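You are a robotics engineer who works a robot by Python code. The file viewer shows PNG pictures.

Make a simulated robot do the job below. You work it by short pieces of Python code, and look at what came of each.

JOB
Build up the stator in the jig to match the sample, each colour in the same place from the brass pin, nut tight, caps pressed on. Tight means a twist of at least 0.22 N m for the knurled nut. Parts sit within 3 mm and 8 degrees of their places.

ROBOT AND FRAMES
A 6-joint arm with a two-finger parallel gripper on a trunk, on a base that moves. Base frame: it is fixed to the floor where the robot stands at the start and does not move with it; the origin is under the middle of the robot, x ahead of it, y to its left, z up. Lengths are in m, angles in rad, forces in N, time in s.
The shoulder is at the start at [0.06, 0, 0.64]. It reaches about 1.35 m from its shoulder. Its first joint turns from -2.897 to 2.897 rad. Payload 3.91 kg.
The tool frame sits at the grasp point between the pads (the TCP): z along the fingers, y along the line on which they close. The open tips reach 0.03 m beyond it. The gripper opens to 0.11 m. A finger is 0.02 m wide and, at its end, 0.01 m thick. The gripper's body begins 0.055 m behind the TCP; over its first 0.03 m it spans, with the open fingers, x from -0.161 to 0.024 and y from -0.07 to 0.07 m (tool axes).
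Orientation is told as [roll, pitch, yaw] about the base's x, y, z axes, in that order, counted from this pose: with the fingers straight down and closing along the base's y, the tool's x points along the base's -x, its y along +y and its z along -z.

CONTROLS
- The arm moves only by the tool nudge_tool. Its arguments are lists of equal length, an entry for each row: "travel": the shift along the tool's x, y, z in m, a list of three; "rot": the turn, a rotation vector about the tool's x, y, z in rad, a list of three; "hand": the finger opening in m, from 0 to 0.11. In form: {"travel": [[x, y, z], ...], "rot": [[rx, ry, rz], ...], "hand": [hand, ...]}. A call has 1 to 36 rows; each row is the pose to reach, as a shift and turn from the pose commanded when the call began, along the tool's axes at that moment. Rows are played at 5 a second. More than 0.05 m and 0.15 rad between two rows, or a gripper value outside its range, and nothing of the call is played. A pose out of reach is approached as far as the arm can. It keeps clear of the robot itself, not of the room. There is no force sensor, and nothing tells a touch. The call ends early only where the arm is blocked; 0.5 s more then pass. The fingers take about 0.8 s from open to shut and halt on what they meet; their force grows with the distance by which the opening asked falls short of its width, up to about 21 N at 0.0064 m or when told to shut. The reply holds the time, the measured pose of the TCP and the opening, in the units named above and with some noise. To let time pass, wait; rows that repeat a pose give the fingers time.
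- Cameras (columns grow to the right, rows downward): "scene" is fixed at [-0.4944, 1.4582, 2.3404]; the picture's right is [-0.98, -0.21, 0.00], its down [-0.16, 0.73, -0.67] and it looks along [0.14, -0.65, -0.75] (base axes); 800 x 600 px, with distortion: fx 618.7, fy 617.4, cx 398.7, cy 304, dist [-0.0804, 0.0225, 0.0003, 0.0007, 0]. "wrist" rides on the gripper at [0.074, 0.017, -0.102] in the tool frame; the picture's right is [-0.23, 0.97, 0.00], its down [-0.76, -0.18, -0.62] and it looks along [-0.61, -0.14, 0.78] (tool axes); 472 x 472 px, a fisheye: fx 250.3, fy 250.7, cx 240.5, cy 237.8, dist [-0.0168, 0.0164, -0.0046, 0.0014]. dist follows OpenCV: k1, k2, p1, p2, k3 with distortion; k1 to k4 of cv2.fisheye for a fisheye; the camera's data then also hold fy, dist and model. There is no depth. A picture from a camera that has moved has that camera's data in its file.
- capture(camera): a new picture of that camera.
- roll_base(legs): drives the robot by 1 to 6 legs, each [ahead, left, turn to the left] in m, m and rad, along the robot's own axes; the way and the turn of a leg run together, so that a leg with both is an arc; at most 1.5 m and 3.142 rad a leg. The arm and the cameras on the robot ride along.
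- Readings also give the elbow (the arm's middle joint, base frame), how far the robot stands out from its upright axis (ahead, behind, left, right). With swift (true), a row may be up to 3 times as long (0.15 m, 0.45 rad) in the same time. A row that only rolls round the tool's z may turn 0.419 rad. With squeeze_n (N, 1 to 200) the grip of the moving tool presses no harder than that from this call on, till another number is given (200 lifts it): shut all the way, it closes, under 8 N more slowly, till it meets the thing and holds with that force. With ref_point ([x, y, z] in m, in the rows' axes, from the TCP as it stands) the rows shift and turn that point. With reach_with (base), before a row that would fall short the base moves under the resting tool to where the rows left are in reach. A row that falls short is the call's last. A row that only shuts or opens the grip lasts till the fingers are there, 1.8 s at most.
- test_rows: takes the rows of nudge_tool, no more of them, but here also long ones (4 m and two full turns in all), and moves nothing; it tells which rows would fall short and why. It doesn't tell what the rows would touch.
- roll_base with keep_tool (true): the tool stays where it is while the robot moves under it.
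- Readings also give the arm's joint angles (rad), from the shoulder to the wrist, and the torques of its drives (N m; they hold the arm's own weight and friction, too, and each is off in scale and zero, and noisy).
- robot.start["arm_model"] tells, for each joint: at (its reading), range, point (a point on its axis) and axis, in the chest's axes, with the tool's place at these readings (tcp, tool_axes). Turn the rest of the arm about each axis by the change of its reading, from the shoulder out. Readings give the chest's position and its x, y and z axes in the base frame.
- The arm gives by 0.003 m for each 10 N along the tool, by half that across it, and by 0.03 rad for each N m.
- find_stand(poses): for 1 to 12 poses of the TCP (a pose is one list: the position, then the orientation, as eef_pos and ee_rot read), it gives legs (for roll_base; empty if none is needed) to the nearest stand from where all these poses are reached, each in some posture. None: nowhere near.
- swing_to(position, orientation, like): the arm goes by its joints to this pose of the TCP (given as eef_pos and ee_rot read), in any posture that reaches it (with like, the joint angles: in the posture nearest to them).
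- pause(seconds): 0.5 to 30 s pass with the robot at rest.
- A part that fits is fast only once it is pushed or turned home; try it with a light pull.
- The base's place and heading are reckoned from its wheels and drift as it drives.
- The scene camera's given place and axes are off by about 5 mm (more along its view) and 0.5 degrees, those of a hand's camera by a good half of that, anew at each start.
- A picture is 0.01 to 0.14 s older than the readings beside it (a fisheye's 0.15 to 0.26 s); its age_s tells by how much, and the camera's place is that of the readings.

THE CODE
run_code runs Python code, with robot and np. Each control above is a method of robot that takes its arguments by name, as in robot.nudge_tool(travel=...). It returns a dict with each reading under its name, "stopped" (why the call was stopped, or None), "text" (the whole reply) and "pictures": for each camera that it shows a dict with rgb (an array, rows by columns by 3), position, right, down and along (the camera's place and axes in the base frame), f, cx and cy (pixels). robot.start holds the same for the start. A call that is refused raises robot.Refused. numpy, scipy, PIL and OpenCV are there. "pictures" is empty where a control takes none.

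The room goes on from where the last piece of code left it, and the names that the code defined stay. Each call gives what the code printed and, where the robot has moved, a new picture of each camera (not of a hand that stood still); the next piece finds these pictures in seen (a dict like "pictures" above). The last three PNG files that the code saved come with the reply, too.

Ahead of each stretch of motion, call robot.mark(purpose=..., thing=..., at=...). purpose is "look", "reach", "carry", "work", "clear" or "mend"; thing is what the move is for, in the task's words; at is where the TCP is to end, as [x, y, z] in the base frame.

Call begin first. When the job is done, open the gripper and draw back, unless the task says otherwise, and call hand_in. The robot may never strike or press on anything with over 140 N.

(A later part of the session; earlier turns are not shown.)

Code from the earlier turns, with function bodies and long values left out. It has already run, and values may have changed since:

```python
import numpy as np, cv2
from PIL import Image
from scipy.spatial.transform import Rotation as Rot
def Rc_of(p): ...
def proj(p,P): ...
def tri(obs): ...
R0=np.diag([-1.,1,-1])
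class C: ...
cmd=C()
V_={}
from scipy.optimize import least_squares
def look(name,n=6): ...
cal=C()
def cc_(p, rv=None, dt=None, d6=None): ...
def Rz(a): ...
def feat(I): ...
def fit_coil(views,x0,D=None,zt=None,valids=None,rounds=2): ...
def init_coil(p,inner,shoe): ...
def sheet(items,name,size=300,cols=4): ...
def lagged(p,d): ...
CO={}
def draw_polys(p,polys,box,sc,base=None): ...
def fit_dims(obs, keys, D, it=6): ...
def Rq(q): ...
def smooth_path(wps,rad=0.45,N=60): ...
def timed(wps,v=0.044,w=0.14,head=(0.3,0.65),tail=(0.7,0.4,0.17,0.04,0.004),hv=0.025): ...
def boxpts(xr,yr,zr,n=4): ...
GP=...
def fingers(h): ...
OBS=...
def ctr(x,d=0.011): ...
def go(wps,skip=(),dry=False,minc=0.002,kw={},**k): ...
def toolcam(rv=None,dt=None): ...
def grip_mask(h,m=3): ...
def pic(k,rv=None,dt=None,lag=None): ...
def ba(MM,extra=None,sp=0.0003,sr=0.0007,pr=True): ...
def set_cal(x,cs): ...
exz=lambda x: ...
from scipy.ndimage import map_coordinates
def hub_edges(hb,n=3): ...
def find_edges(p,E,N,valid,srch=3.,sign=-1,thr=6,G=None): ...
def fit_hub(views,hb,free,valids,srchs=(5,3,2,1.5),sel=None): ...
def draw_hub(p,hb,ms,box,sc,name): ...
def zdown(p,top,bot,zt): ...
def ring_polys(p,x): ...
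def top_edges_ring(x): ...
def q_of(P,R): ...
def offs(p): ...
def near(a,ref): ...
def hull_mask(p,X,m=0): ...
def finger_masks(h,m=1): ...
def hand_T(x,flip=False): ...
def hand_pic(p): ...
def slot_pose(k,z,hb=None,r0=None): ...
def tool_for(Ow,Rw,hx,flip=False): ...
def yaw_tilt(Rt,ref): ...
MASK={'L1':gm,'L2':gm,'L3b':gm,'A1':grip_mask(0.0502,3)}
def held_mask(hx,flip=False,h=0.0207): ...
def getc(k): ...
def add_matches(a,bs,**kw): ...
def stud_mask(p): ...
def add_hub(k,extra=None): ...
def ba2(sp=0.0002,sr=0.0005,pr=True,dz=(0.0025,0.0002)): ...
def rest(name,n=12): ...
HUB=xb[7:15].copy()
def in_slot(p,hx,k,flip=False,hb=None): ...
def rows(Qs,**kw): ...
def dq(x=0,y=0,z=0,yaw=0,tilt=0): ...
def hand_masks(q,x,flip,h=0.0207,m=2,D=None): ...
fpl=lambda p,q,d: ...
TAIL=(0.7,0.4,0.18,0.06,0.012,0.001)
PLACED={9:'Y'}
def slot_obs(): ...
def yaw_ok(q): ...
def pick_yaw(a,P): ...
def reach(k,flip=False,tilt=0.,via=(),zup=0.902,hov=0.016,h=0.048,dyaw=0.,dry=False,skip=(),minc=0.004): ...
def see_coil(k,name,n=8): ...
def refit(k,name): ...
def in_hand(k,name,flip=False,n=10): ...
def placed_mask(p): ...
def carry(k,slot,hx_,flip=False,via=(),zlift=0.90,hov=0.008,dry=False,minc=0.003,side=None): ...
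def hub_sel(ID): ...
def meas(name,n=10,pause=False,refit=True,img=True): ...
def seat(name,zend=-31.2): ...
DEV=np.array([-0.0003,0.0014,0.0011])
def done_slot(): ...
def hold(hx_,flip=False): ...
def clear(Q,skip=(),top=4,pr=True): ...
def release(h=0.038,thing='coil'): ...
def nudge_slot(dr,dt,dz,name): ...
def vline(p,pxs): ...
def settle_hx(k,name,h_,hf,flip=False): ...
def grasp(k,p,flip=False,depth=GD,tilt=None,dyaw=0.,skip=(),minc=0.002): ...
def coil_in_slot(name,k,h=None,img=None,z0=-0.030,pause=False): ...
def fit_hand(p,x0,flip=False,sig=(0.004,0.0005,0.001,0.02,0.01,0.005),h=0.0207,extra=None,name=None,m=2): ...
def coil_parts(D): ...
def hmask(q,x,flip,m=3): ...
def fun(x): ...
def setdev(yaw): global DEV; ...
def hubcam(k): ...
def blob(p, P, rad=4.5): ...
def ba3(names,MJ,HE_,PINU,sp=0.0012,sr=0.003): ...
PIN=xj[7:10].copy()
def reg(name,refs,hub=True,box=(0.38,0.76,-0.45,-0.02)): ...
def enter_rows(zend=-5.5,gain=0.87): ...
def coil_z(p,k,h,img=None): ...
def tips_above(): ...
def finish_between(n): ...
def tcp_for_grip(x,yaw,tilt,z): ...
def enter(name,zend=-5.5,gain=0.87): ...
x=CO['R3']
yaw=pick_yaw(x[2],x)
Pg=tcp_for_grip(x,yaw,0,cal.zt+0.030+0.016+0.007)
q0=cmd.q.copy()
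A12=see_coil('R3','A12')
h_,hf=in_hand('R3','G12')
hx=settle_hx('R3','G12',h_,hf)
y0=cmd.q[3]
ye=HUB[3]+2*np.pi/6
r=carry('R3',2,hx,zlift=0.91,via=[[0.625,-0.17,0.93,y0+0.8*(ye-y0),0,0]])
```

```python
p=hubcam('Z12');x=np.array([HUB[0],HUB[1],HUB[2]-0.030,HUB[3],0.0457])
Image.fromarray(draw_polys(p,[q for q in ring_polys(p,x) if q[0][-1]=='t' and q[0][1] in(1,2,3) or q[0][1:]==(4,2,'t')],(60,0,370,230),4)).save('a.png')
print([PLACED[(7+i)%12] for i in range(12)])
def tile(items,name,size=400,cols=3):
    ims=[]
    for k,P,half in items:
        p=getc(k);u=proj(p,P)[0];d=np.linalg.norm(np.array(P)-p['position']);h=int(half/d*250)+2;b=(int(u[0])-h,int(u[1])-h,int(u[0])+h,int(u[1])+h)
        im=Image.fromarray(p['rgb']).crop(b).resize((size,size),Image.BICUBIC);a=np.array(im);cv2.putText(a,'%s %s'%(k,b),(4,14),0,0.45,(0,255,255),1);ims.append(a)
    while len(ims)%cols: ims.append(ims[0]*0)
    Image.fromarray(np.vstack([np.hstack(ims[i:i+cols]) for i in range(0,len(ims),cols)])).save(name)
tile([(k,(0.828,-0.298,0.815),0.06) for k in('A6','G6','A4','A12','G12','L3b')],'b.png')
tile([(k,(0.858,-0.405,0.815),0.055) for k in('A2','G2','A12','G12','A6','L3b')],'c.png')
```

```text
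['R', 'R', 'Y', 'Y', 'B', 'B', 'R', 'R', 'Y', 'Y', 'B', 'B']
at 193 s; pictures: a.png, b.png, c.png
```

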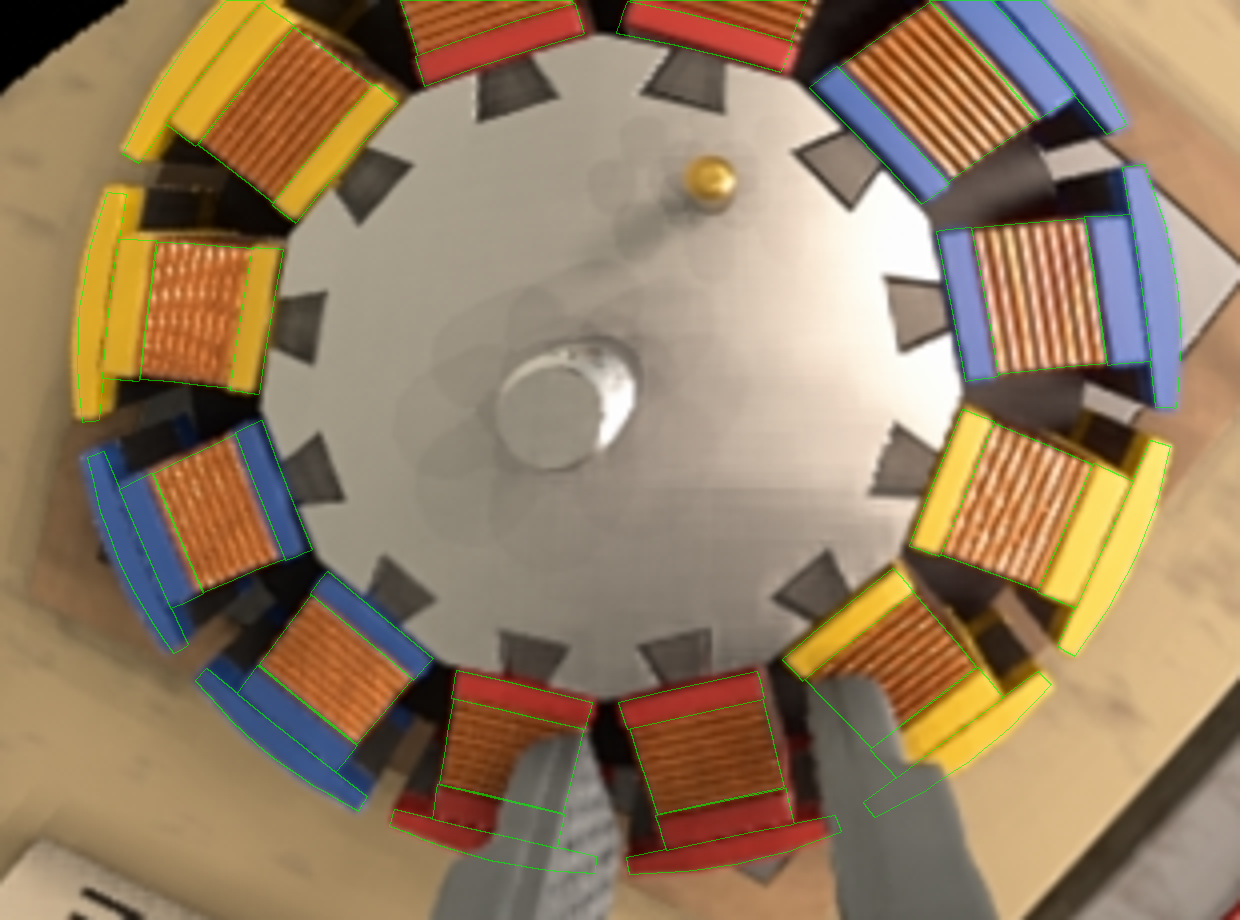

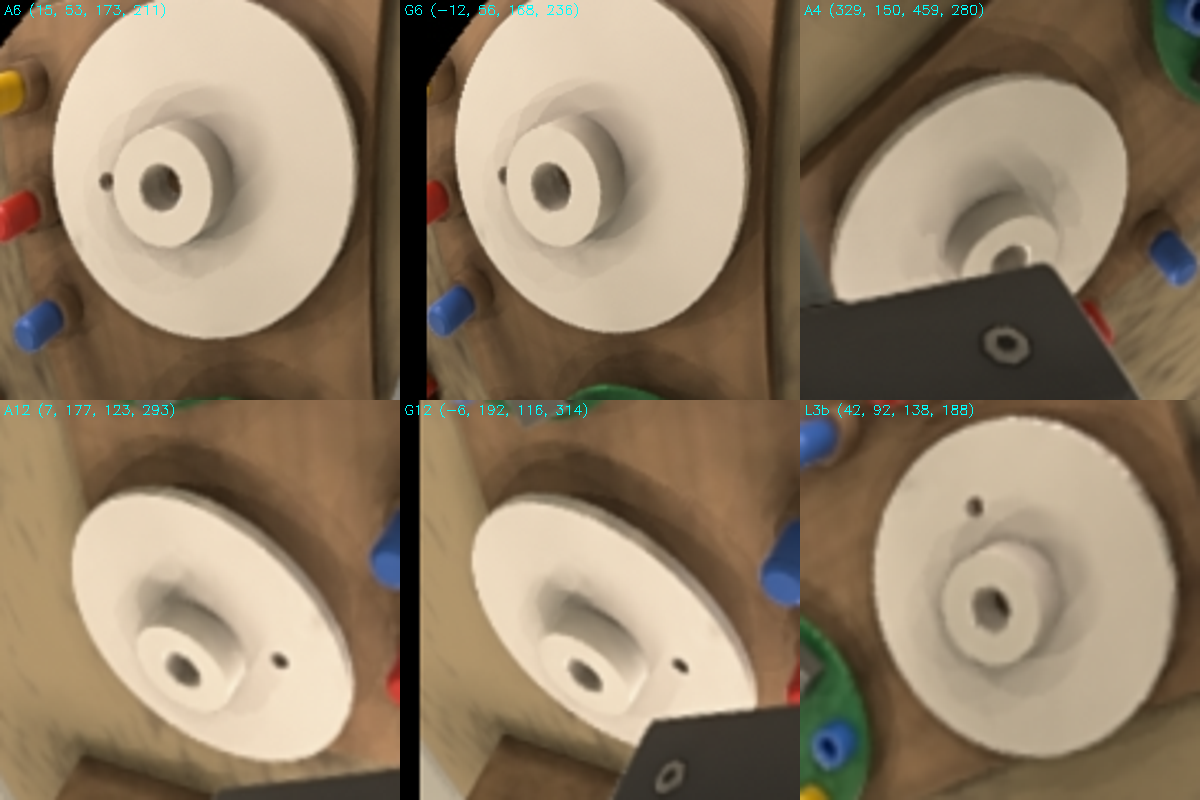

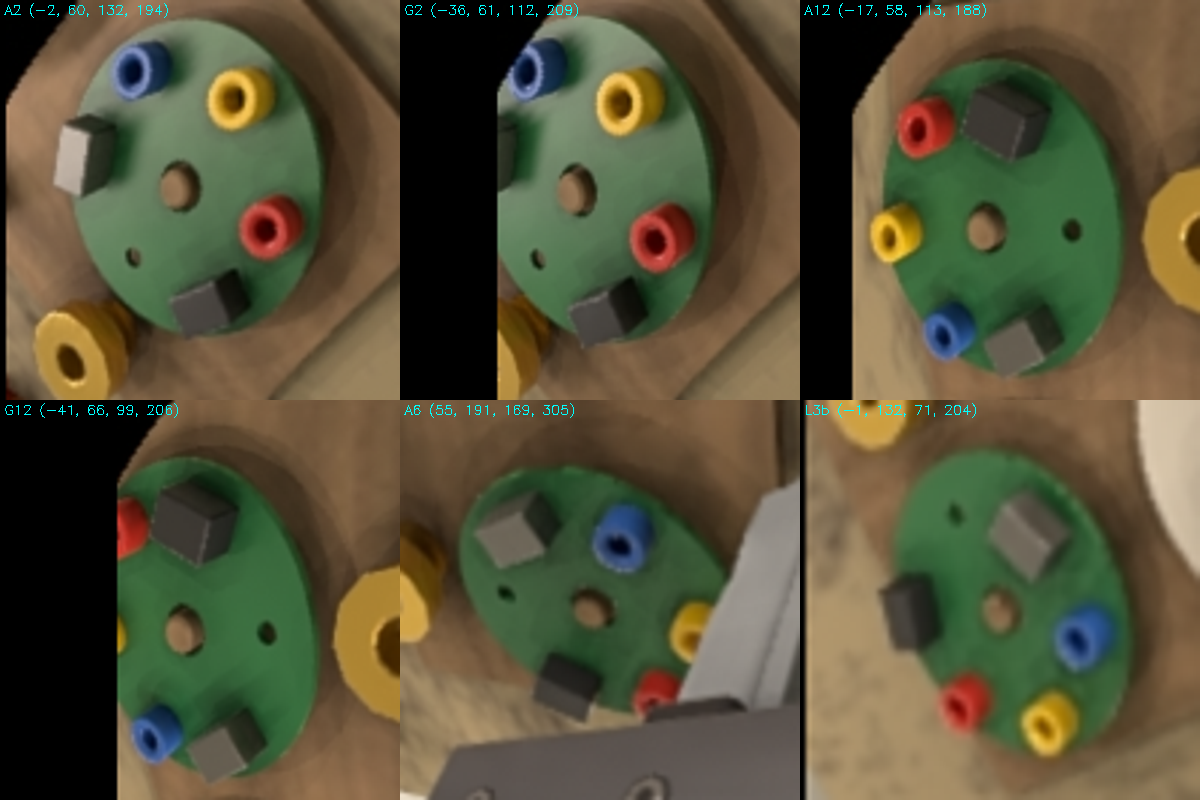

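```python
def circ(c,r_,n=40,a0=0,a1=2*np.pi,R=None):
    a=np.linspace(a0,a1,n,endpoint=False);N=np.c_[np.cos(a),np.sin(a),0*a]
    if R is not None:N=N@R.T
    return np.array(c)+r_*N,N
def find_e(p,E,N,valid,srch,sign,thr,G,ax=np.array([0,0,1.])):
    u=proj(p,E);T=np.cross(ax,N);tt=proj(p,E+T*1e-4)-u;n=np.c_[tt[:,1],-tt[:,0]];n/=np.linalg.norm(n,axis=1)[:,None];n*=np.sign(((proj(p,E+N*1e-4)-u)*n).sum(1))[:,None]
    ss=np.arange(-srch-1,srch+1.01,0.25);S=u[:,None]+n[:,None]*ss[None,:,None]
    pr=map_coordinates(G,[S[...,1],S[...,0]],order=1,mode='nearest');gr=(pr[:,4:]-pr[:,:-4]);gr=np.abs(gr) if sign==0 else gr*sign;s2=ss[2:-2]
    ok=map_coordinates(valid,[S[...,1],S[...,0]],order=0,cval=0).min(1)>0
    i=gr[:,1:-1].argmax(1)+1;ar=np.arange(len(u));b=gr[ar,i]
    # centroid of the gradient peak
    w=np.clip(gr-0.5*b[:,None],0,None)*(np.abs(s2[None]-s2[i][:,None])<=1.5);off=(w*s2).sum(1)/(w.sum(1)+1e-9)
    ok&=(b>thr)&(b>=gr[ar,i-1])&(b>=gr[ar,i+1]);return u+n*off[:,None],n,ok
def chan(p,kind):
    I=p['f32']
    return {'L':I.mean(2),'B':I[...,2],'G':I[...,1]-I[...,0],'Y':(I[...,0]+I[...,1])/2-I[...,2],'R':I[...,0]-I[...,1],'BL':I[...,2]-I[...,0]}[kind].astype(np.float32)
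def fit_model(model,x0,views,valids,sig,srchs=(5,3,2,1.5),vsig=0.0012,fixed_views=False):
    # model(x,p) -> list of (E,N,kind,sign,thr,sel,weight); views get a small shift each
    x=np.r_[x0,np.zeros(3*len(views))];n=len(x0);sig=np.array(sig,float)
    def cam(i,x):
        q=dict(views[i])
        if not fixed_views:q['position']=q['position']+x[n+3*i:n+3*i+3]
        return q
    for sr in srchs:
        ms=[[find_e(cam(i,x),E,N,valids[i],min(sr,mx),sg,thr,chan(views[i],kd),ax)+(sel,w) for E,N,kd,sg,thr,sel,w,mx,ax in model(x[:n],cam(i,x))] for i in range(len(views))]
        def f(y):
            out=[]
            for i in range(len(views)):
                q=cam(i,y)
                for m,(u,nn,ok,sel,w) in zip(model(y[:n],q),ms[i]): out.append(w*((proj(q,m[0])-u)*nn).sum(1)[ok&sel]/0.25)
            return np.r_[np.concatenate(out),(y[:n]-x0)/sig,y[n:]/vsig]
        o=least_squares(f,x,loss='soft_l1',x_scale=np.r_[np.minimum(sig,np.where(sig>0.02,0.03,0.001)),[0.001]*(3*len(views))],max_nfev=20);x=o.x
    return x[:n],[cam(i,x) for i in range(len(views))],ms,o
def show_model(model,x,cams,ms,name,size=400,cols=3,pad=6):
    ims=[]
    for p,m_ in zip(cams,ms):
        U_=np.vstack([proj(p,m[0]) for m in model(x,p)]);c=(U_.min(0)+U_.max(0))/2;h=int((U_.max(0)-U_.min(0)).max()/2+pad);b=np.array([int(c[0])-h,int(c[1])-h,int(c[0])+h,int(c[1])+h]);sc=size/(2*h)
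        a=np.array(Image.fromarray(p['rgb']).crop(tuple(b)).resize((size,size),Image.BICUBIC))
        for u in U_: cv2.circle(a,tuple(np.round((u-b[:2]+.5)*sc-.5).astype(int)),1,(0,255,255),-1)
        for u,nn,ok,sel,w in m_:
            for v in u[ok&sel]: cv2.circle(a,tuple(np.round((v-b[:2]+.5)*sc-.5).astype(int)),1,(255,0,0),-1)
        ims.append(a)
    while len(ims)%cols: ims.append(ims[0]*0)
    Image.fromarray(np.vstack([np.hstack(ims[i:i+cols]) for i in range(0,len(ims),cols)])).save(name)
ZA=np.array([0,0,1.])
def far_side(E,N,p,m=0.0):
    d=E-p['position'];return (d*N).sum(1)/np.linalg.norm(d,axis=1)>m
def white(x,p):
    cx,cy,z1,R1,t1,hb_,Rb,Rh,an,rp,Rp=x;out=[]
    E,N=circ((cx,cy,z1),R1,60);out.append((E,N,'B',-1,20,far_side(E,N,p),1,9,ZA))
    E,N=circ((cx,cy,z1-t1),R1,60);out.append((E,N,'B',-1,15,~far_side(E,N,p,-0.1),0.6,9,ZA))
    E,N=circ((cx,cy,z1+hb_),Rb,30);out.append((E,N,'L',-1,5,~far_side(E,N,p,-0.05),0.7,3,ZA))
    E,N=circ((cx,cy,z1+hb_),Rh,20);out.append((E,N,'L',1,10,np.ones(20,bool),1,4,ZA))
    E,N=circ((cx+rp*np.cos(an),cy+rp*np.sin(an),z1),Rp,12);out.append((E,N,'L',1,15,np.ones(12,bool),1,3,ZA))
    return out
l3=getc('L3b');a6=getc('A6');a12=getc('A12')
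print('boss hole',tri([(a6,(15+160*158/400-.5,53+188*158/400-.5)),(a12,(7+181*116/400-.5,177+270*116/400-.5)),(l3,(42+191*96/400-.5,92+209*96/400-.5))]))
print('pin hole',tri([(a6,(15+107*158/400-.5,53+181*158/400-.5)),(a12,(7+280*116/400-.5,177+261*116/400-.5)),(l3,(42+175*96/400-.5,92+107*96/400-.5))]))
print('green pin hole',tri([(getc('A2'),(-2+133*134/400-.5,60+257*134/400-.5)),(a12,(-17+272*130/400-.5,58+230*130/400-.5)),(a6,(55+106*114/400-.5,191+193*114/400-.5))]))
print('green peg',tri([(getc('A2'),(-2+177*134/400-.5,60+190*134/400-.5)),(a12,(-17+184*130/400-.5,58+229*130/400-.5)),(a6,(55+190*114/400-.5,191+211*114/400-.5))]))
for nm,u in(('blue',[(131,73),(143,336),(219,143)]),('yellow',[(232,99),(90,237),None]),('red',[(266,230),(119,130),None])):
    ob=[(getc('A2'),(-2+u[0][0]*134/400-.5,60+u[0][1]*134/400-.5)),(a12,(-17+u[1][0]*130/400-.5,58+u[1][1]*130/400-.5))];print(nm,tri(ob))
```

```text
boss hole (array([ 0.8242, -0.2896,  0.8343]), [array([-0.1,  1. ]), array([0.6, 0.4]), array([0.4, 0.4])])
pin hole (array([ 0.7973, -0.2976,  0.8224]), [array([-0.1,  0.9]), array([0.4, 0.4]), array([0.5, 0.2])])
green pin hole (array([ 0.8314, -0.4073,  0.8207]), [array([0.1, 1.4]), array([-0.3,  1.1]), array([ 0.7, -0.4])])
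green peg (array([ 0.858 , -0.3996,  0.8224]), [array([-0.2,  1.4]), array([-0.2,  0.8]), array([ 0.9, -0.4])])
blue (array([ 0.8656, -0.3676,  0.8275]), [array([0.8, 0.5]), array([-0.1,  0.9])])
yellow (array([ 0.8891, -0.3894,  0.827 ]), [array([0.8, 0.6]), array([-0.1,  0.9])])
red (array([ 0.8819, -0.4208,  0.8267]), [array([0.4, 0.4]), array([-0. ,  0.6])])
at 193 s; pictures: none, as the robot has not moved
```

```python
for k in('G6','G12','G2','G4','G8'): MASK[k]=held_mask(np.array([0,0,0.02,0,0,0]))
ks=['A6','G6','A4','A12','G12','L3b']
x0=np.array([0.8242,-0.2896,0.8224,0.049,0.003,0.012,0.016,0.0066,np.radians(196.5),0.028,0.003])
XW,cams_,ms,o=fit_model(white,x0,[getc(k) for k in ks],[MASK[k] for k in ks],[0.005]*8+[0.1,0.002,0.002]);print(np.round(XW*1000,2),np.degrees(XW[8]),np.round(o.x[11:]*1000,1),np.median(np.abs(o.fun)))
show_model(white,XW,cams_,ms,'a.png')
def green(x,p):
    cx,cy,z1,R1,t1,Rh,an,rp,Rp,rs,zs,Rs_,Ri,da=x;out=[]
    E,N=circ((cx,cy,z1),R1,60);out.append((E,N,'G',-1,8,far_side(E,N,p),1,9,ZA))
    E,N=circ((cx,cy,z1-t1),R1,60);out.append((E,N,'G',-1,8,~far_side(E,N,p,-0.1),0.6,9,ZA))
    E,N=circ((cx,cy,z1),Rh,20);out.append((E,N,'G',1,8,np.ones(20,bool),0.7,3,ZA))
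    E,N=circ((cx+rp*np.cos(an),cy+rp*np.sin(an),z1),Rp,12);out.append((E,N,'L',1,6,np.ones(12,bool),1,3,ZA))
    for j,kd in((-1,'R'),(0,'Y'),(1,'BL')):
        a=an+np.pi+j*da;c=(cx+rs*np.cos(a),cy+rs*np.sin(a),z1+zs)
        E,N=circ(c,Rs_,16);out.append((E,N,kd,-1,12,far_side(E,N,p,0.1),1,3,ZA))
        E,N=circ(c,Ri,10);out.append((E,N,'L',1,8,np.ones(10,bool),0.7,2,ZA))
    return out
ks=['A2','G2','A12','G12','A6','L3b']
x0=np.array([0.858,-0.3996,0.8200,0.042,0.002,0.0066,np.radians(196.5),0.028,0.003,0.032,0.007,0.006,0.003,np.radians(58)])
XG,cams_,ms,o=fit_model(green,x0,[getc(k) for k in ks],[MASK[k] for k in ks],[0.005]*6+[0.1,0.002,0.002,0.003,0.003,0.002,0.002,0.2]);print(np.round(XG*1000,2),np.degrees(XG[[6,13]]),np.round(o.x[14:]*1000,1),np.median(np.abs(o.fun)))
show_model(green,XG,cams_,ms,'b.png')
# stud
def stud(x,p):
    cx,cy,z,R_=x;E,N=circ((cx,cy,z),R_,24);return [(E,N,'L',0,6,np.ones(24,bool),1,3,ZA)]
tile([(k,(HUB[0],HUB[1],0.885),0.014) for k in('I4','S3','Z6','Z9','Z11','Z12')],'c.png')
```

```text
[ 824.24 -288.96  822.64   50.1     0.23   11.76   16.03    6.39 3435.8    28.14    2.61] 196.85710236043053 [-0.3 -0.2 -0.2  1.5 -1.  -0.  -0.9  1.   0.2 -0.7 -0.3  0.9  0.1 -0.  -0.2  0.7  0.5 -0.6] 0.4848372399192264
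[ 858.23 -399.8   821.25   41.92    2.5     6.45 3434.39   28.04    2.75   31.96    7.48    7.02    3.31 1049.22] [196.7762  60.116 ] [-1.3 -1.3 -0.3 -0.8 -0.4 -0.7 -0.2 -0.1  0.9  0.8  0.6 -0.4  0.4 -0.2 -0.3  0.9  2.   0.9] 0.5376709053882692
at 193 s; pictures: a.png, b.png, c.png
```

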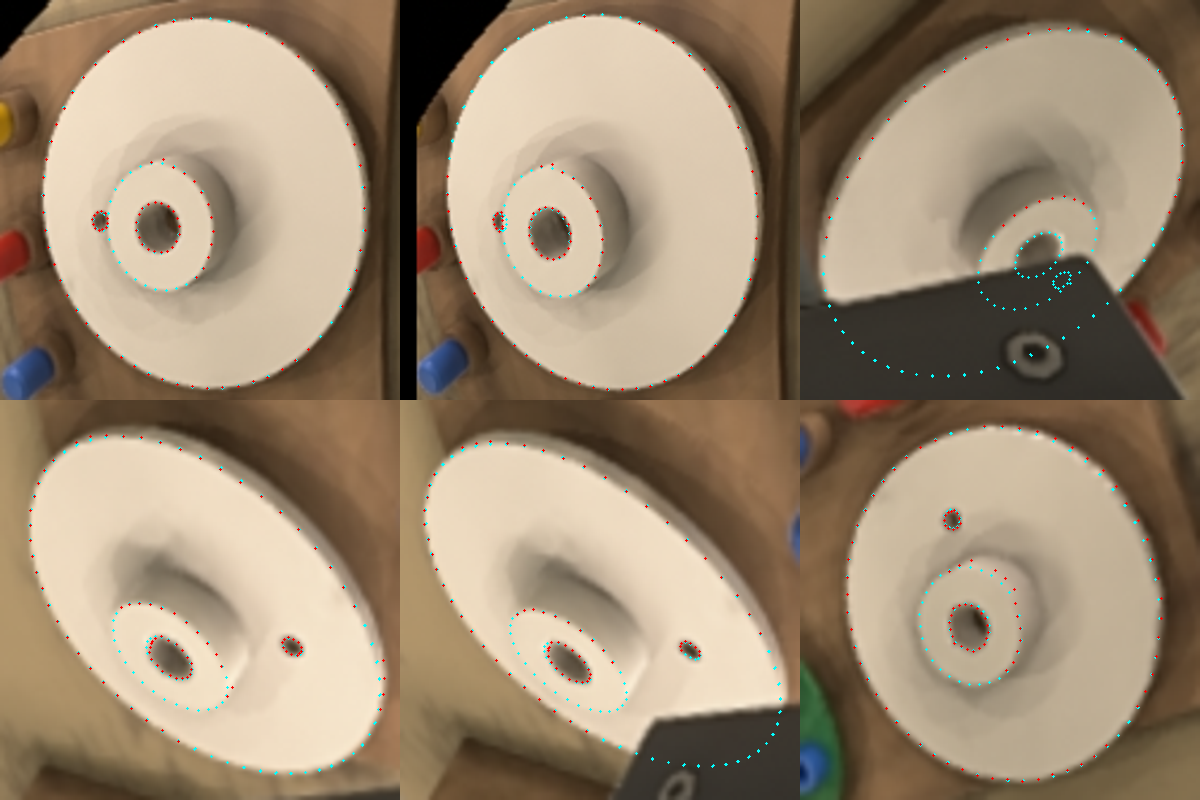

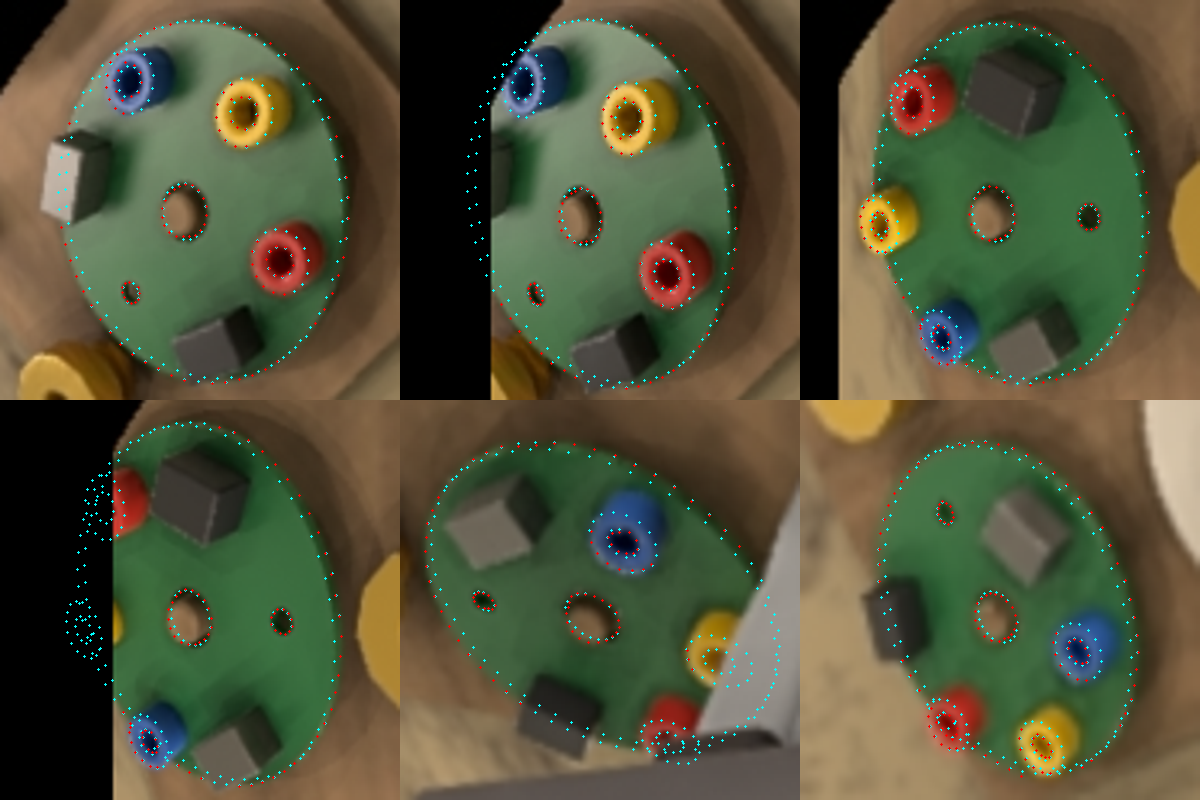

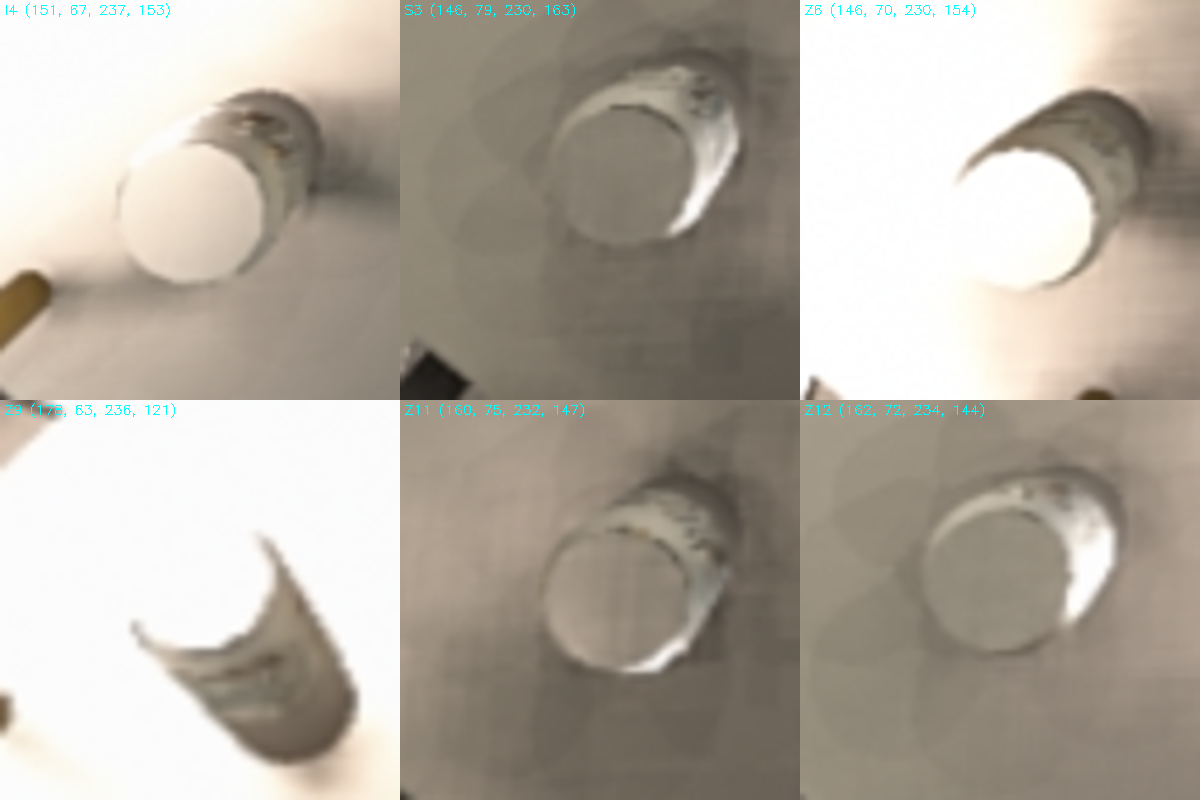

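```python
def hubcam(k):
    P_=V_[k];q=cc_(P_)
    if 'hb' in P_ and k!='H7': d=(P_['hb']-HUB)[:3];q['position']=q['position']-d
    return q
def stud(x,p):
    cx,cy,z,R_=x;E,N=circ((cx,cy,z),R_,24);return [(E,N,'L',0,5,~far_side(E,N,p,-0.02),1,2.5,ZA),(E,N,'L',0,4,far_side(E,N,p,0.02),0.6,2.5,ZA)]
ks=['I4','S3','Z9','Z11','Z12','Z10','Z8','S2','S4']
one=np.ones((472,472),np.uint8)
XS,cams_,ms,o=fit_model(stud,np.array([HUB[0],HUB[1],0.888,0.0056]),[hubcam(k) for k in ks],[one]*len(ks),[0.002,0.002,0.003,0.002],srchs=(2.5,2,1.5),vsig=0.0002);print(np.round(XS*1000,2),np.round(HUB[:3]*1000,2),np.median(np.abs(o.fun)))
show_model(stud,XS,cams_,ms,'a.png',size=300,pad=10)
d=PIN[:2]-HUB[:2];print('pin r',np.linalg.norm(d),np.degrees(np.arctan2(d[1],d[0]))%360,np.degrees(HUB[3])+195)
tile([(k,(PIN[0],PIN[1],0.868),0.012) for k in('I4','S2','S4','Z9','Z8','E7')],'c.png')
```

```text
[ 560.63 -158.4   887.71    5.09] [ 560.71 -158.33  850.8 ] 0.8024852861630046
pin r 0.028138606588367213 196.87405848139076 196.67882726102374
at 193 s; pictures: a.png, c.png
```

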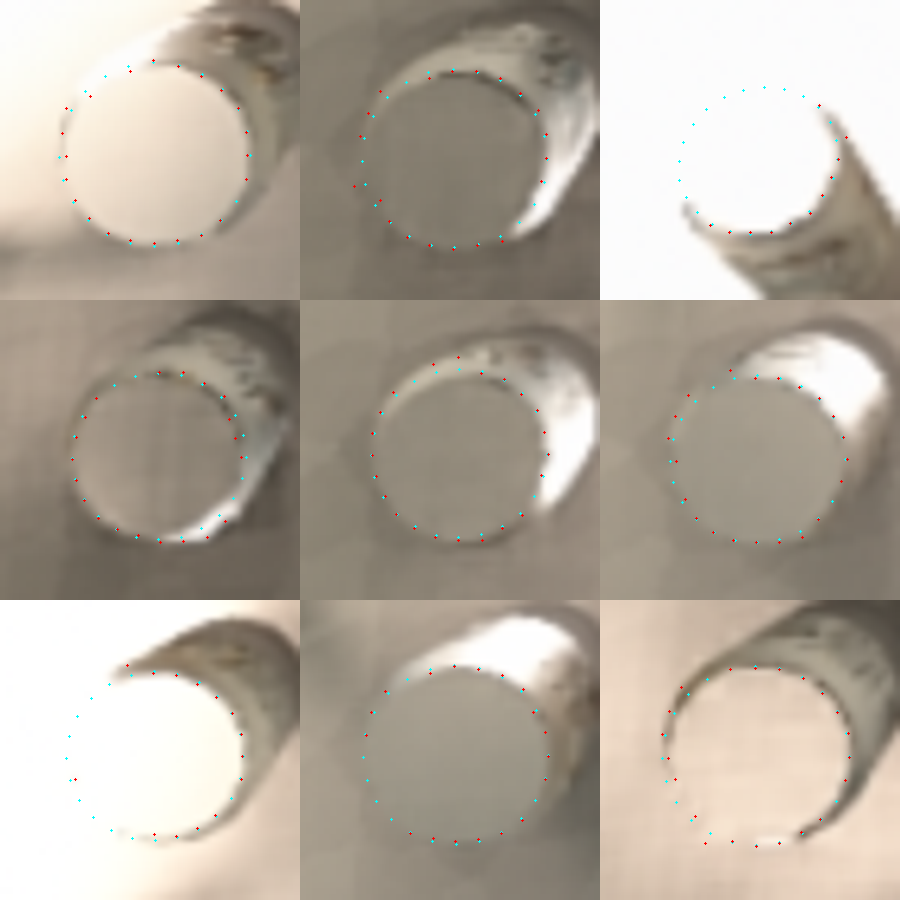

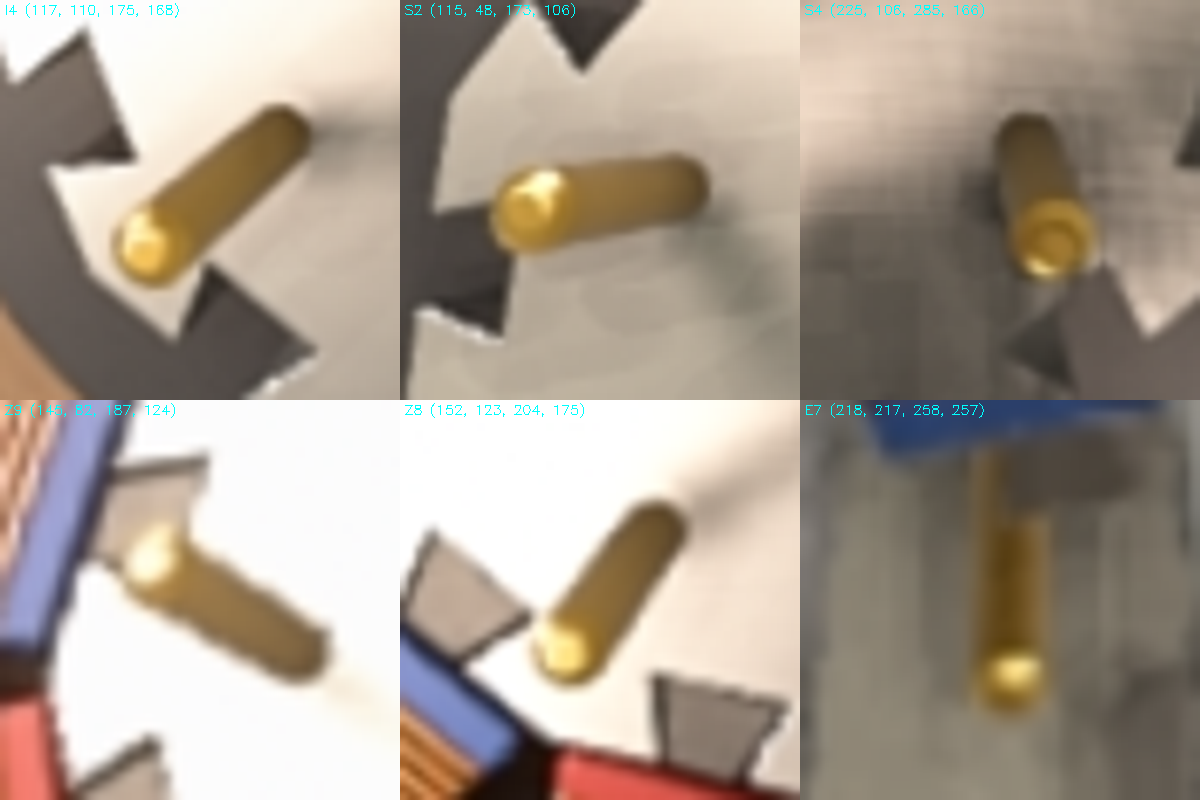

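```python
for k in('white','green'): OBS.pop(k)
OBS.update({'white':(XW[0],XW[1],0.051,0.824),'boss':(XW[0],XW[1],0.017,0.835),'green':(XG[0],XG[1],0.043,0.832),'nut':(0.790,-0.420,0.02,0.832),'capY':(0.7475,-0.274,0.008,0.832),'capR':(0.759,-0.313,0.008,0.832),'capB':(0.770,-0.351,0.008,0.832),'stud':(HUB[0],HUB[1],0.006,0.888),'pin':(PIN[0],PIN[1],0.0025,0.876)})
yaw=near(XW[8]+np.pi,0.3);q0=cmd.q.copy();Ph=np.array([XW[0]+0.0003,XW[1]-0.0012,0.882])
robot.mark(purpose='reach',thing='white disc',at=[XW[0],XW[1],0.854])
r=go([[q0[0],q0[1],0.925,q0[3],0,0.03],[0.70,-0.205,0.925,0.6,0,0.045],[Ph[0]-0.008,Ph[1]+0.006,0.905,yaw,0,0.056],[*Ph,yaw,0,0.056]],tail=TAIL,skip=('hub','slot1','slot2','slot3'),minc=0.004)
AW=look('AW',10);MASK['AW']=grip_mask(0.056,2)
XW[4]=0.001
xw,cams_,ms,o=fit_model(white,XW,[cc_(AW)],[MASK['AW']],[0.005,0.005,0.0012,1e-5,0.001,1e-5,1e-5,1e-5,0.05,1e-5,1e-5],fixed_views=True);print(np.round((xw-XW)*1000,2),offs(AW));show_model(white,xw,cams_,ms,'a.png',size=800,cols=1)
```

```text
clear [(('box', 'panel'), 3), (('fing', 'slot0'), 13), (('fing', 'slot4'), 14), (('fing', 'boss'), 21)]
Traceback (most recent call last):
  File "code92", line 6, in <module>
    r=go([[q0[0],q0[1],0.925,q0[3],0,0.03],[0.70,-0.205,0.925,0.6,0,0.045],[Ph[0]-0.008,Ph[1]+0.006,0.905,yaw,0,0.056],[*Ph,yaw,0,0.056]],tail=TAIL,skip=('hub','slot1','slot2','slot3'),minc=0.004)
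  File "code23", line 74, in go
    assert o[0][1]>minc,o
           ^^^^^^^^^^^^
AssertionError: [(('box', 'panel'), np.float64(0.0031063689672804484)), (('fing', 'slot0'), np.float64(0.012605940901994244)), (('fing', 'slot4'), np.float64(0.01406706566267177)), (('fing', 'boss'), np.float64(0.020723592380327803))]
at 193 s; pictures: none, as the robot has not moved
```

```python
r=go([[q0[0],q0[1],0.925,q0[3],0,0.03],[0.69,-0.215,0.925,0.6,0,0.045],[Ph[0]-0.008,Ph[1]+0.006,0.905,yaw,0,0.056],[*Ph,yaw,0,0.056]],tail=TAIL,skip=('hub','slot1','slot2','slot3'),minc=0.002)
AW=look('AW',10);MASK['AW']=grip_mask(0.056,2)
XW[4]=0.001
xw,cams_,ms,o=fit_model(white,XW,[cc_(AW)],[MASK['AW']],[0.005,0.005,0.0012,1e-5,0.001,1e-5,1e-5,1e-5,0.05,1e-5,1e-5],fixed_views=True);print(np.round((xw-XW)*1000,2),offs(AW));show_model(white,xw,cams_,ms,'a.png',size=800,cols=1)
```

```text
clear [(('box', 'panel'), 4), (('fing', 'slot0'), 13), (('fing', 'slot4'), 14), (('fing', 'boss'), 21)]
t 195.7 P [0.8226, -0.2888, 0.88] rot [0.0, 0.001, 0.297] open 0.0554 stop None dP(mm) [-1.9  1.4 -2. ]
  q [0.093, 0.187, 0.0, 1.698, 0.0, 1.255, -0.384] tau [0.4, -33.49, -1.57, -20.83, 0.41, -0.14, -0.2]
AW cam-in-read [ 0.0724  0.0166 -0.1043] cam-in-cmd [ 0.0738  0.0183 -0.1024] [-0.6049 -0.1412  0.7837] [-0.2278  0.9737 -0.0004]
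[ 0.85 -1.31 -1.18 -0.    0.68  0.    0.   -0.   -6.16  0.   -0.  ] (array([ 0.0001,  0.0009, -0.0002]), array([ 0.0002,  0.002 , -0.0016]))
at 196 s; pictures: scene, wrist, a.png
```

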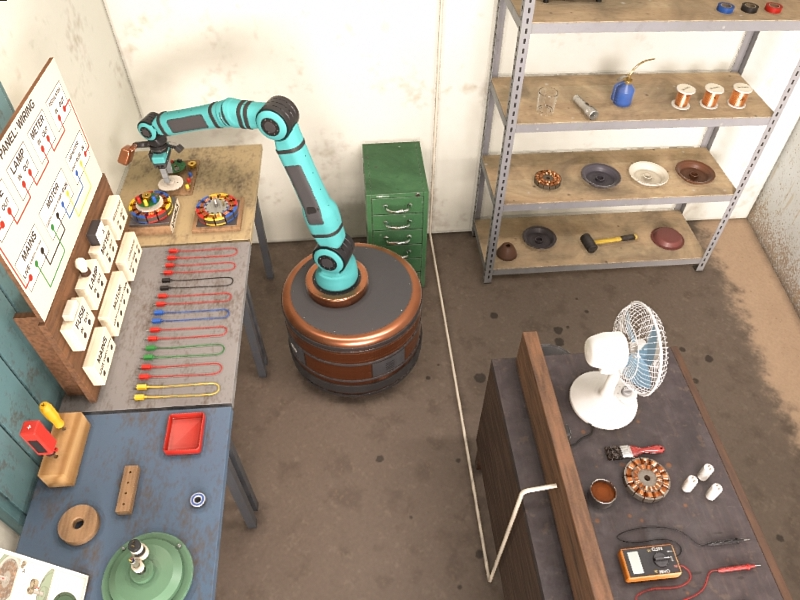

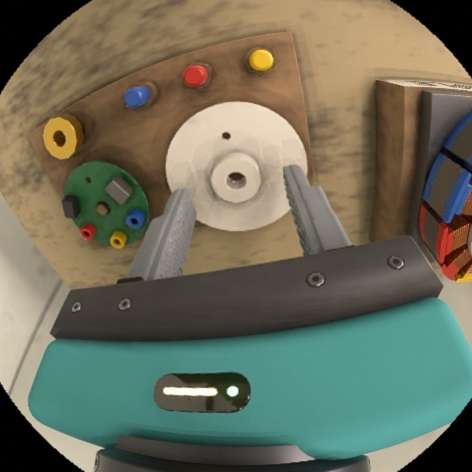

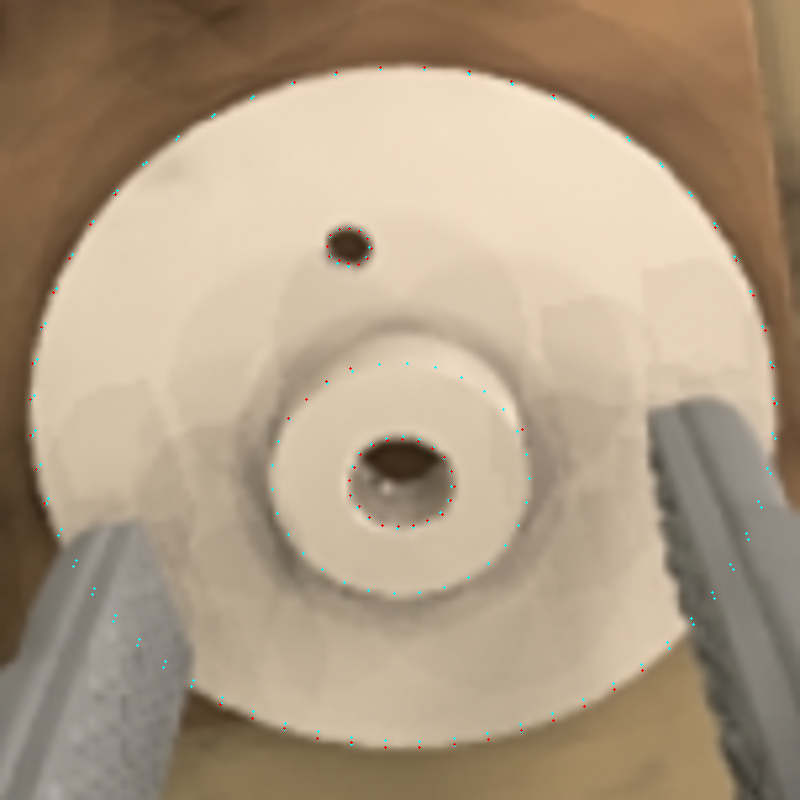

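```python
def handcam(P_):
    q=toolcam();R=R0@Rc_of(q);q['right'],q['down'],q['along']=R.T;q['position']=R0@q['position'];q['f32'],q['rgb']=P_['f32'],P_['rgb'];return q
def tilted(model):
    def m(x,p):
        c=np.array(x[:3]);R=Rot.from_rotvec([x[-2],x[-1],0]).as_matrix();q=dict(p);q['position']=c+R.T@(p['position']-c)
        return [(c+(E-c)@R.T,N@R.T,*rest,R@ax) for E,N,*rest,ax in model(x[:-2],q)]
    return m
def grasp_at(P_,target,yaw,h_end=0,lead=0.010,v=0.016,kw={}):
    # target: where the TCP should be, in the frame of picture P_
    p=cc_(P_);d=np.array(target)-p['tP']-p['tR']@np.array([0,0.0005,0]);Pg=P_['cP']+d;yw=near(yaw-offs(P_)[1][2],cmd.q[3]);h=cmd.q[5]
    T,Q=timed([cmd.q,[Pg[0],Pg[1],Pg[2]+lead,yw,0,h],[*Pg,yw,0,h]],v=v,head=(0.5,),tail=(0.55,0.18,0.03));return rows(np.vstack([T,np.r_[T[-1][:5],h_end]]),**kw)
r=grasp_at(AW,[xw[0],xw[1],xw[2]+0.0022+0.03],xw[8]+np.pi,lead=0.014)
GW=look('GW',10);mW=grip_mask(r['opening'],2)
wt=tilted(white);x0=np.r_[0,0.0005,-0.0322,XW[3:8],np.pi,XW[9:],0,0];x0[4]=0.001
SW=[0.003,0.003,0.002,1e-5,0.001,1e-5,1e-5,1e-5,0.05,1e-5,1e-5,0.02,0.02]
hw,cams_,ms,o=fit_model(wt,x0,[handcam(GW)],[mW],SW,fixed_views=True);print(np.round(hw*1000,2));show_model(wt,hw,cams_,ms,'a.png',size=800,cols=1)
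```

```text
t 197.6 P [0.8242, -0.2896, 0.8546] rot [0.0, 0.001, 0.297] open 0.0313 stop None dP(mm) [-0.9  2.   0.8]
  q [0.094, 0.199, 0.0, 1.731, 0.0, 1.21, -0.386] tau [-0.7, -34.33, -1.75, -19.81, 0.38, -0.12, -0.14]
GW cam-in-read [ 0.074   0.0157 -0.102 ] cam-in-cmd [ 0.0744  0.0174 -0.1029] [-0.6061 -0.1382  0.7833] [-0.2231  0.9748 -0.0006]
[  -0.32    0.36  -31.85   50.09    1.87   11.76   16.03    6.39 3129.38   28.14    2.6     1.42   -6.  ]
at 198 s; pictures: scene, wrist, a.png
```

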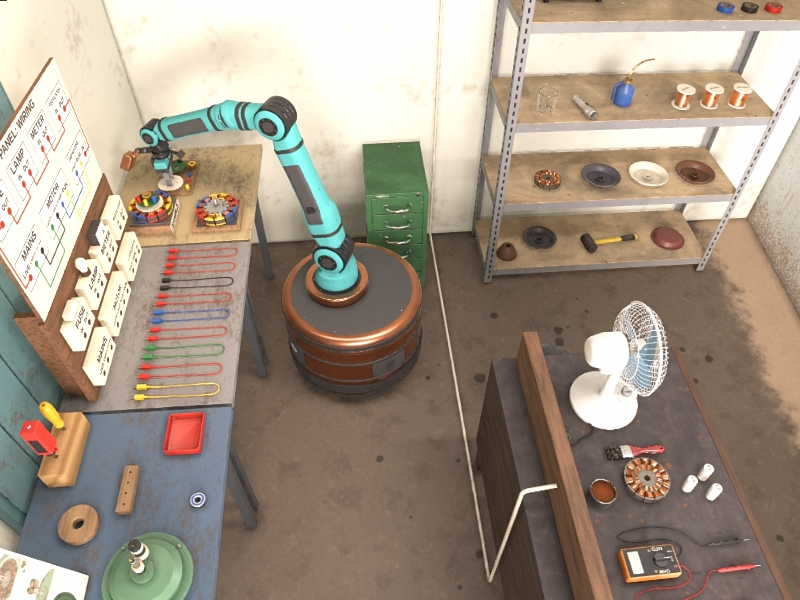

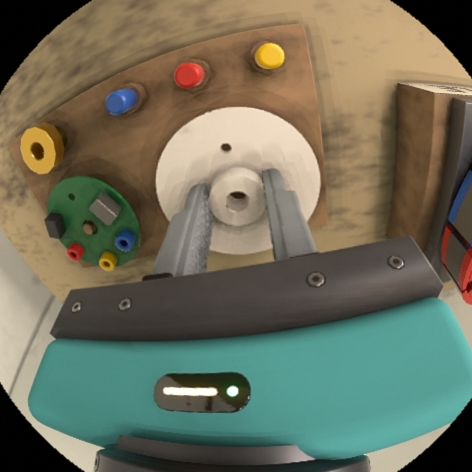

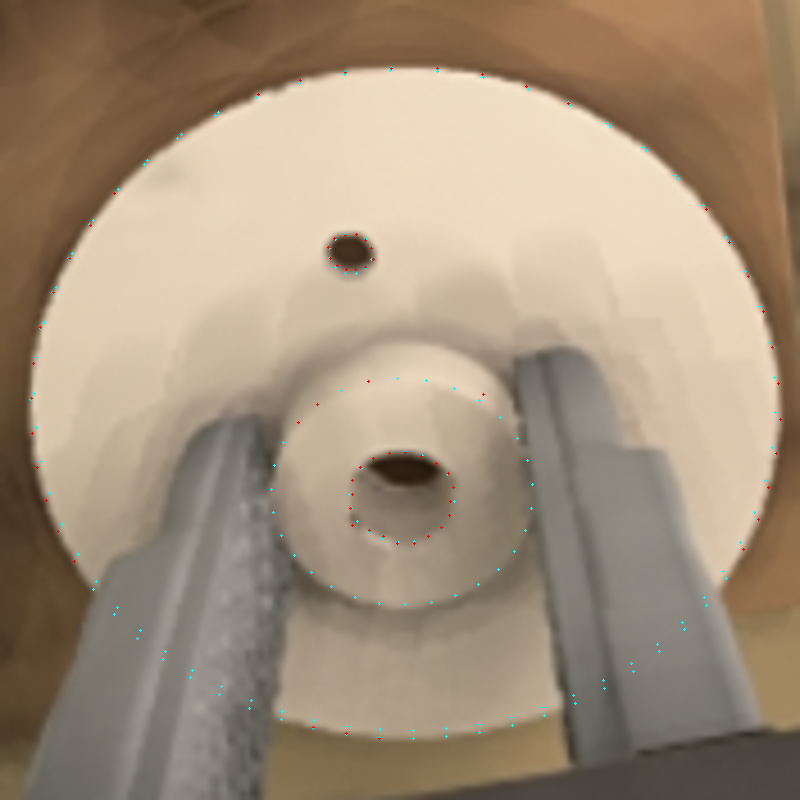

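```python
PANG=HUB[3]+np.radians(195.1)
def hold_disc(R_,ztop,t):
    E,_=circ((0,0,-ztop+t),R_,16);GP['held']=np.vstack([E,E*[0.5,0.5,1],[[0,0,-ztop+t]]])
def carry_axis(hc,ang_h,zb,zbottom,thing,zlift,via=(),skip=(),minc=0.003,target=None,yaw=None):
    # hc: part's axis in the hand frame; zb: its underside in the hand frame
    if yaw is None: yaw=near(PANG-ang_h,0.3)
    setdev(yaw);tg=HUB[:2] if target is None else np.array(target);P=np.r_[tg-(Rz(yaw)@np.r_[hc,0])[:2],zbottom-zb]-DEV;q0=cmd.q.copy()
    e1=P[:2]-[0.133,-0.227];e1/=np.linalg.norm(e1);e2=np.array([-e1[1],e1[0]]);sd=np.r_[-e1-e2,0]
    robot.mark(purpose='carry',thing=thing,at=P.tolist())
    return go([[q0[0],q0[1],zlift,q0[3],0,0]]+list(via)+[[*(P+0.003*sd+[0,0,0.018]),yaw,0,0],[*(P+0.0008*sd),yaw,0,0]],tail=TAIL,skip=skip,minc=minc)
del OBS['white'],OBS['boss'];hold_disc(0.05,hw[2],0.004)
r=carry_axis(hw[:2],hw[8],hw[2]-0.0035,0.8877+0.007,'white disc',0.935)
HW=rest('HW');
def disc_mask(hc,z,R_,h,m=4):
    E,_=circ((hc[0],hc[1],z),R_,40);return grip_mask(h,3)&(1-hull_mask(handcam(V_['HW']),E,m))
MASK['HW']=disc_mask(hw,hw[2],0.05,0.0313)
hw2,cams_,ms,o=fit_model(wt,hw,[handcam(HW)],[mW],SW,fixed_views=True);print(np.round(hw2*1000,2));show_model(wt,hw2,cams_,ms,'a.png',size=800,cols=1)
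p=reg('HW',['H7','E7','H6','H5','H2','E3b'],hub=False)
def on_axis(p,h,ai,zb):
    Rw=p['tR']@R0;R=Rot.from_rotvec([h[-2],h[-1],0]).as_matrix();c=p['tP']+Rw@(h[:3]+R@[0,0,zb]);ph=c+Rw@R@np.array([0.0281*np.cos(h[ai]),0.0281*np.sin(h[ai]),0]);d=ph-c
    print('centre off mm',np.round((c[:2]-HUB[:2])*1000,2),'bottom z',round(c[2],4),'pin hole off',np.round((ph[:2]-PIN[:2])*1000,2),'ang err',round(near(np.arctan2(d[1],d[0])-PANG,0),4),'tilt',np.round((Rw@R)[:2,2]*1000,1));return c,near(np.arctan2(d[1],d[0])-PANG,0)
c,ea=on_axis(p,hw2,8,-0.0035)
```

```text
clear [(('held', 'stud'), 6), (('held', 'capR'), 12), (('fing', 'stud'), 12), (('held', 'pin'), 18)]
t 200.7 P [0.5571, -0.1599, 0.9301] rot [-0.003, 0.001, 0.305] open 0.0313 stop None dP(mm) [-2.3  1.5  0.7]
  q [-0.154, -0.269, 0.0, 2.086, -0.003, 1.325, -0.147] tau [-0.16, -7.27, -1.18, -20.94, 0.25, -0.34, -0.1]
HW cam-in-read [ 0.0728  0.0161 -0.1024] cam-in-cmd [ 0.0744  0.0185 -0.103 ] [-0.6066 -0.1449  0.7817] [-0.2293  0.9733  0.0025]
[  -0.3     0.36  -31.9    50.09    2.85   11.76   16.03    6.4  3131.44   28.14    2.61   -0.67   -2.3 ]
reg {'H7': 223, 'E7': 203, 'H6': 299, 'H5': 210, 'H2': 116} [ 0.93  0.85 -0.56  3.52 -0.95  2.32]
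centre off mm [-0.84 -1.36] bottom z 0.8941 pin hole off [-0.81 -1.34] ang err 0.0012 tilt [-4.7 -1.1]
at 201 s; pictures: scene, wrist, a.png
```

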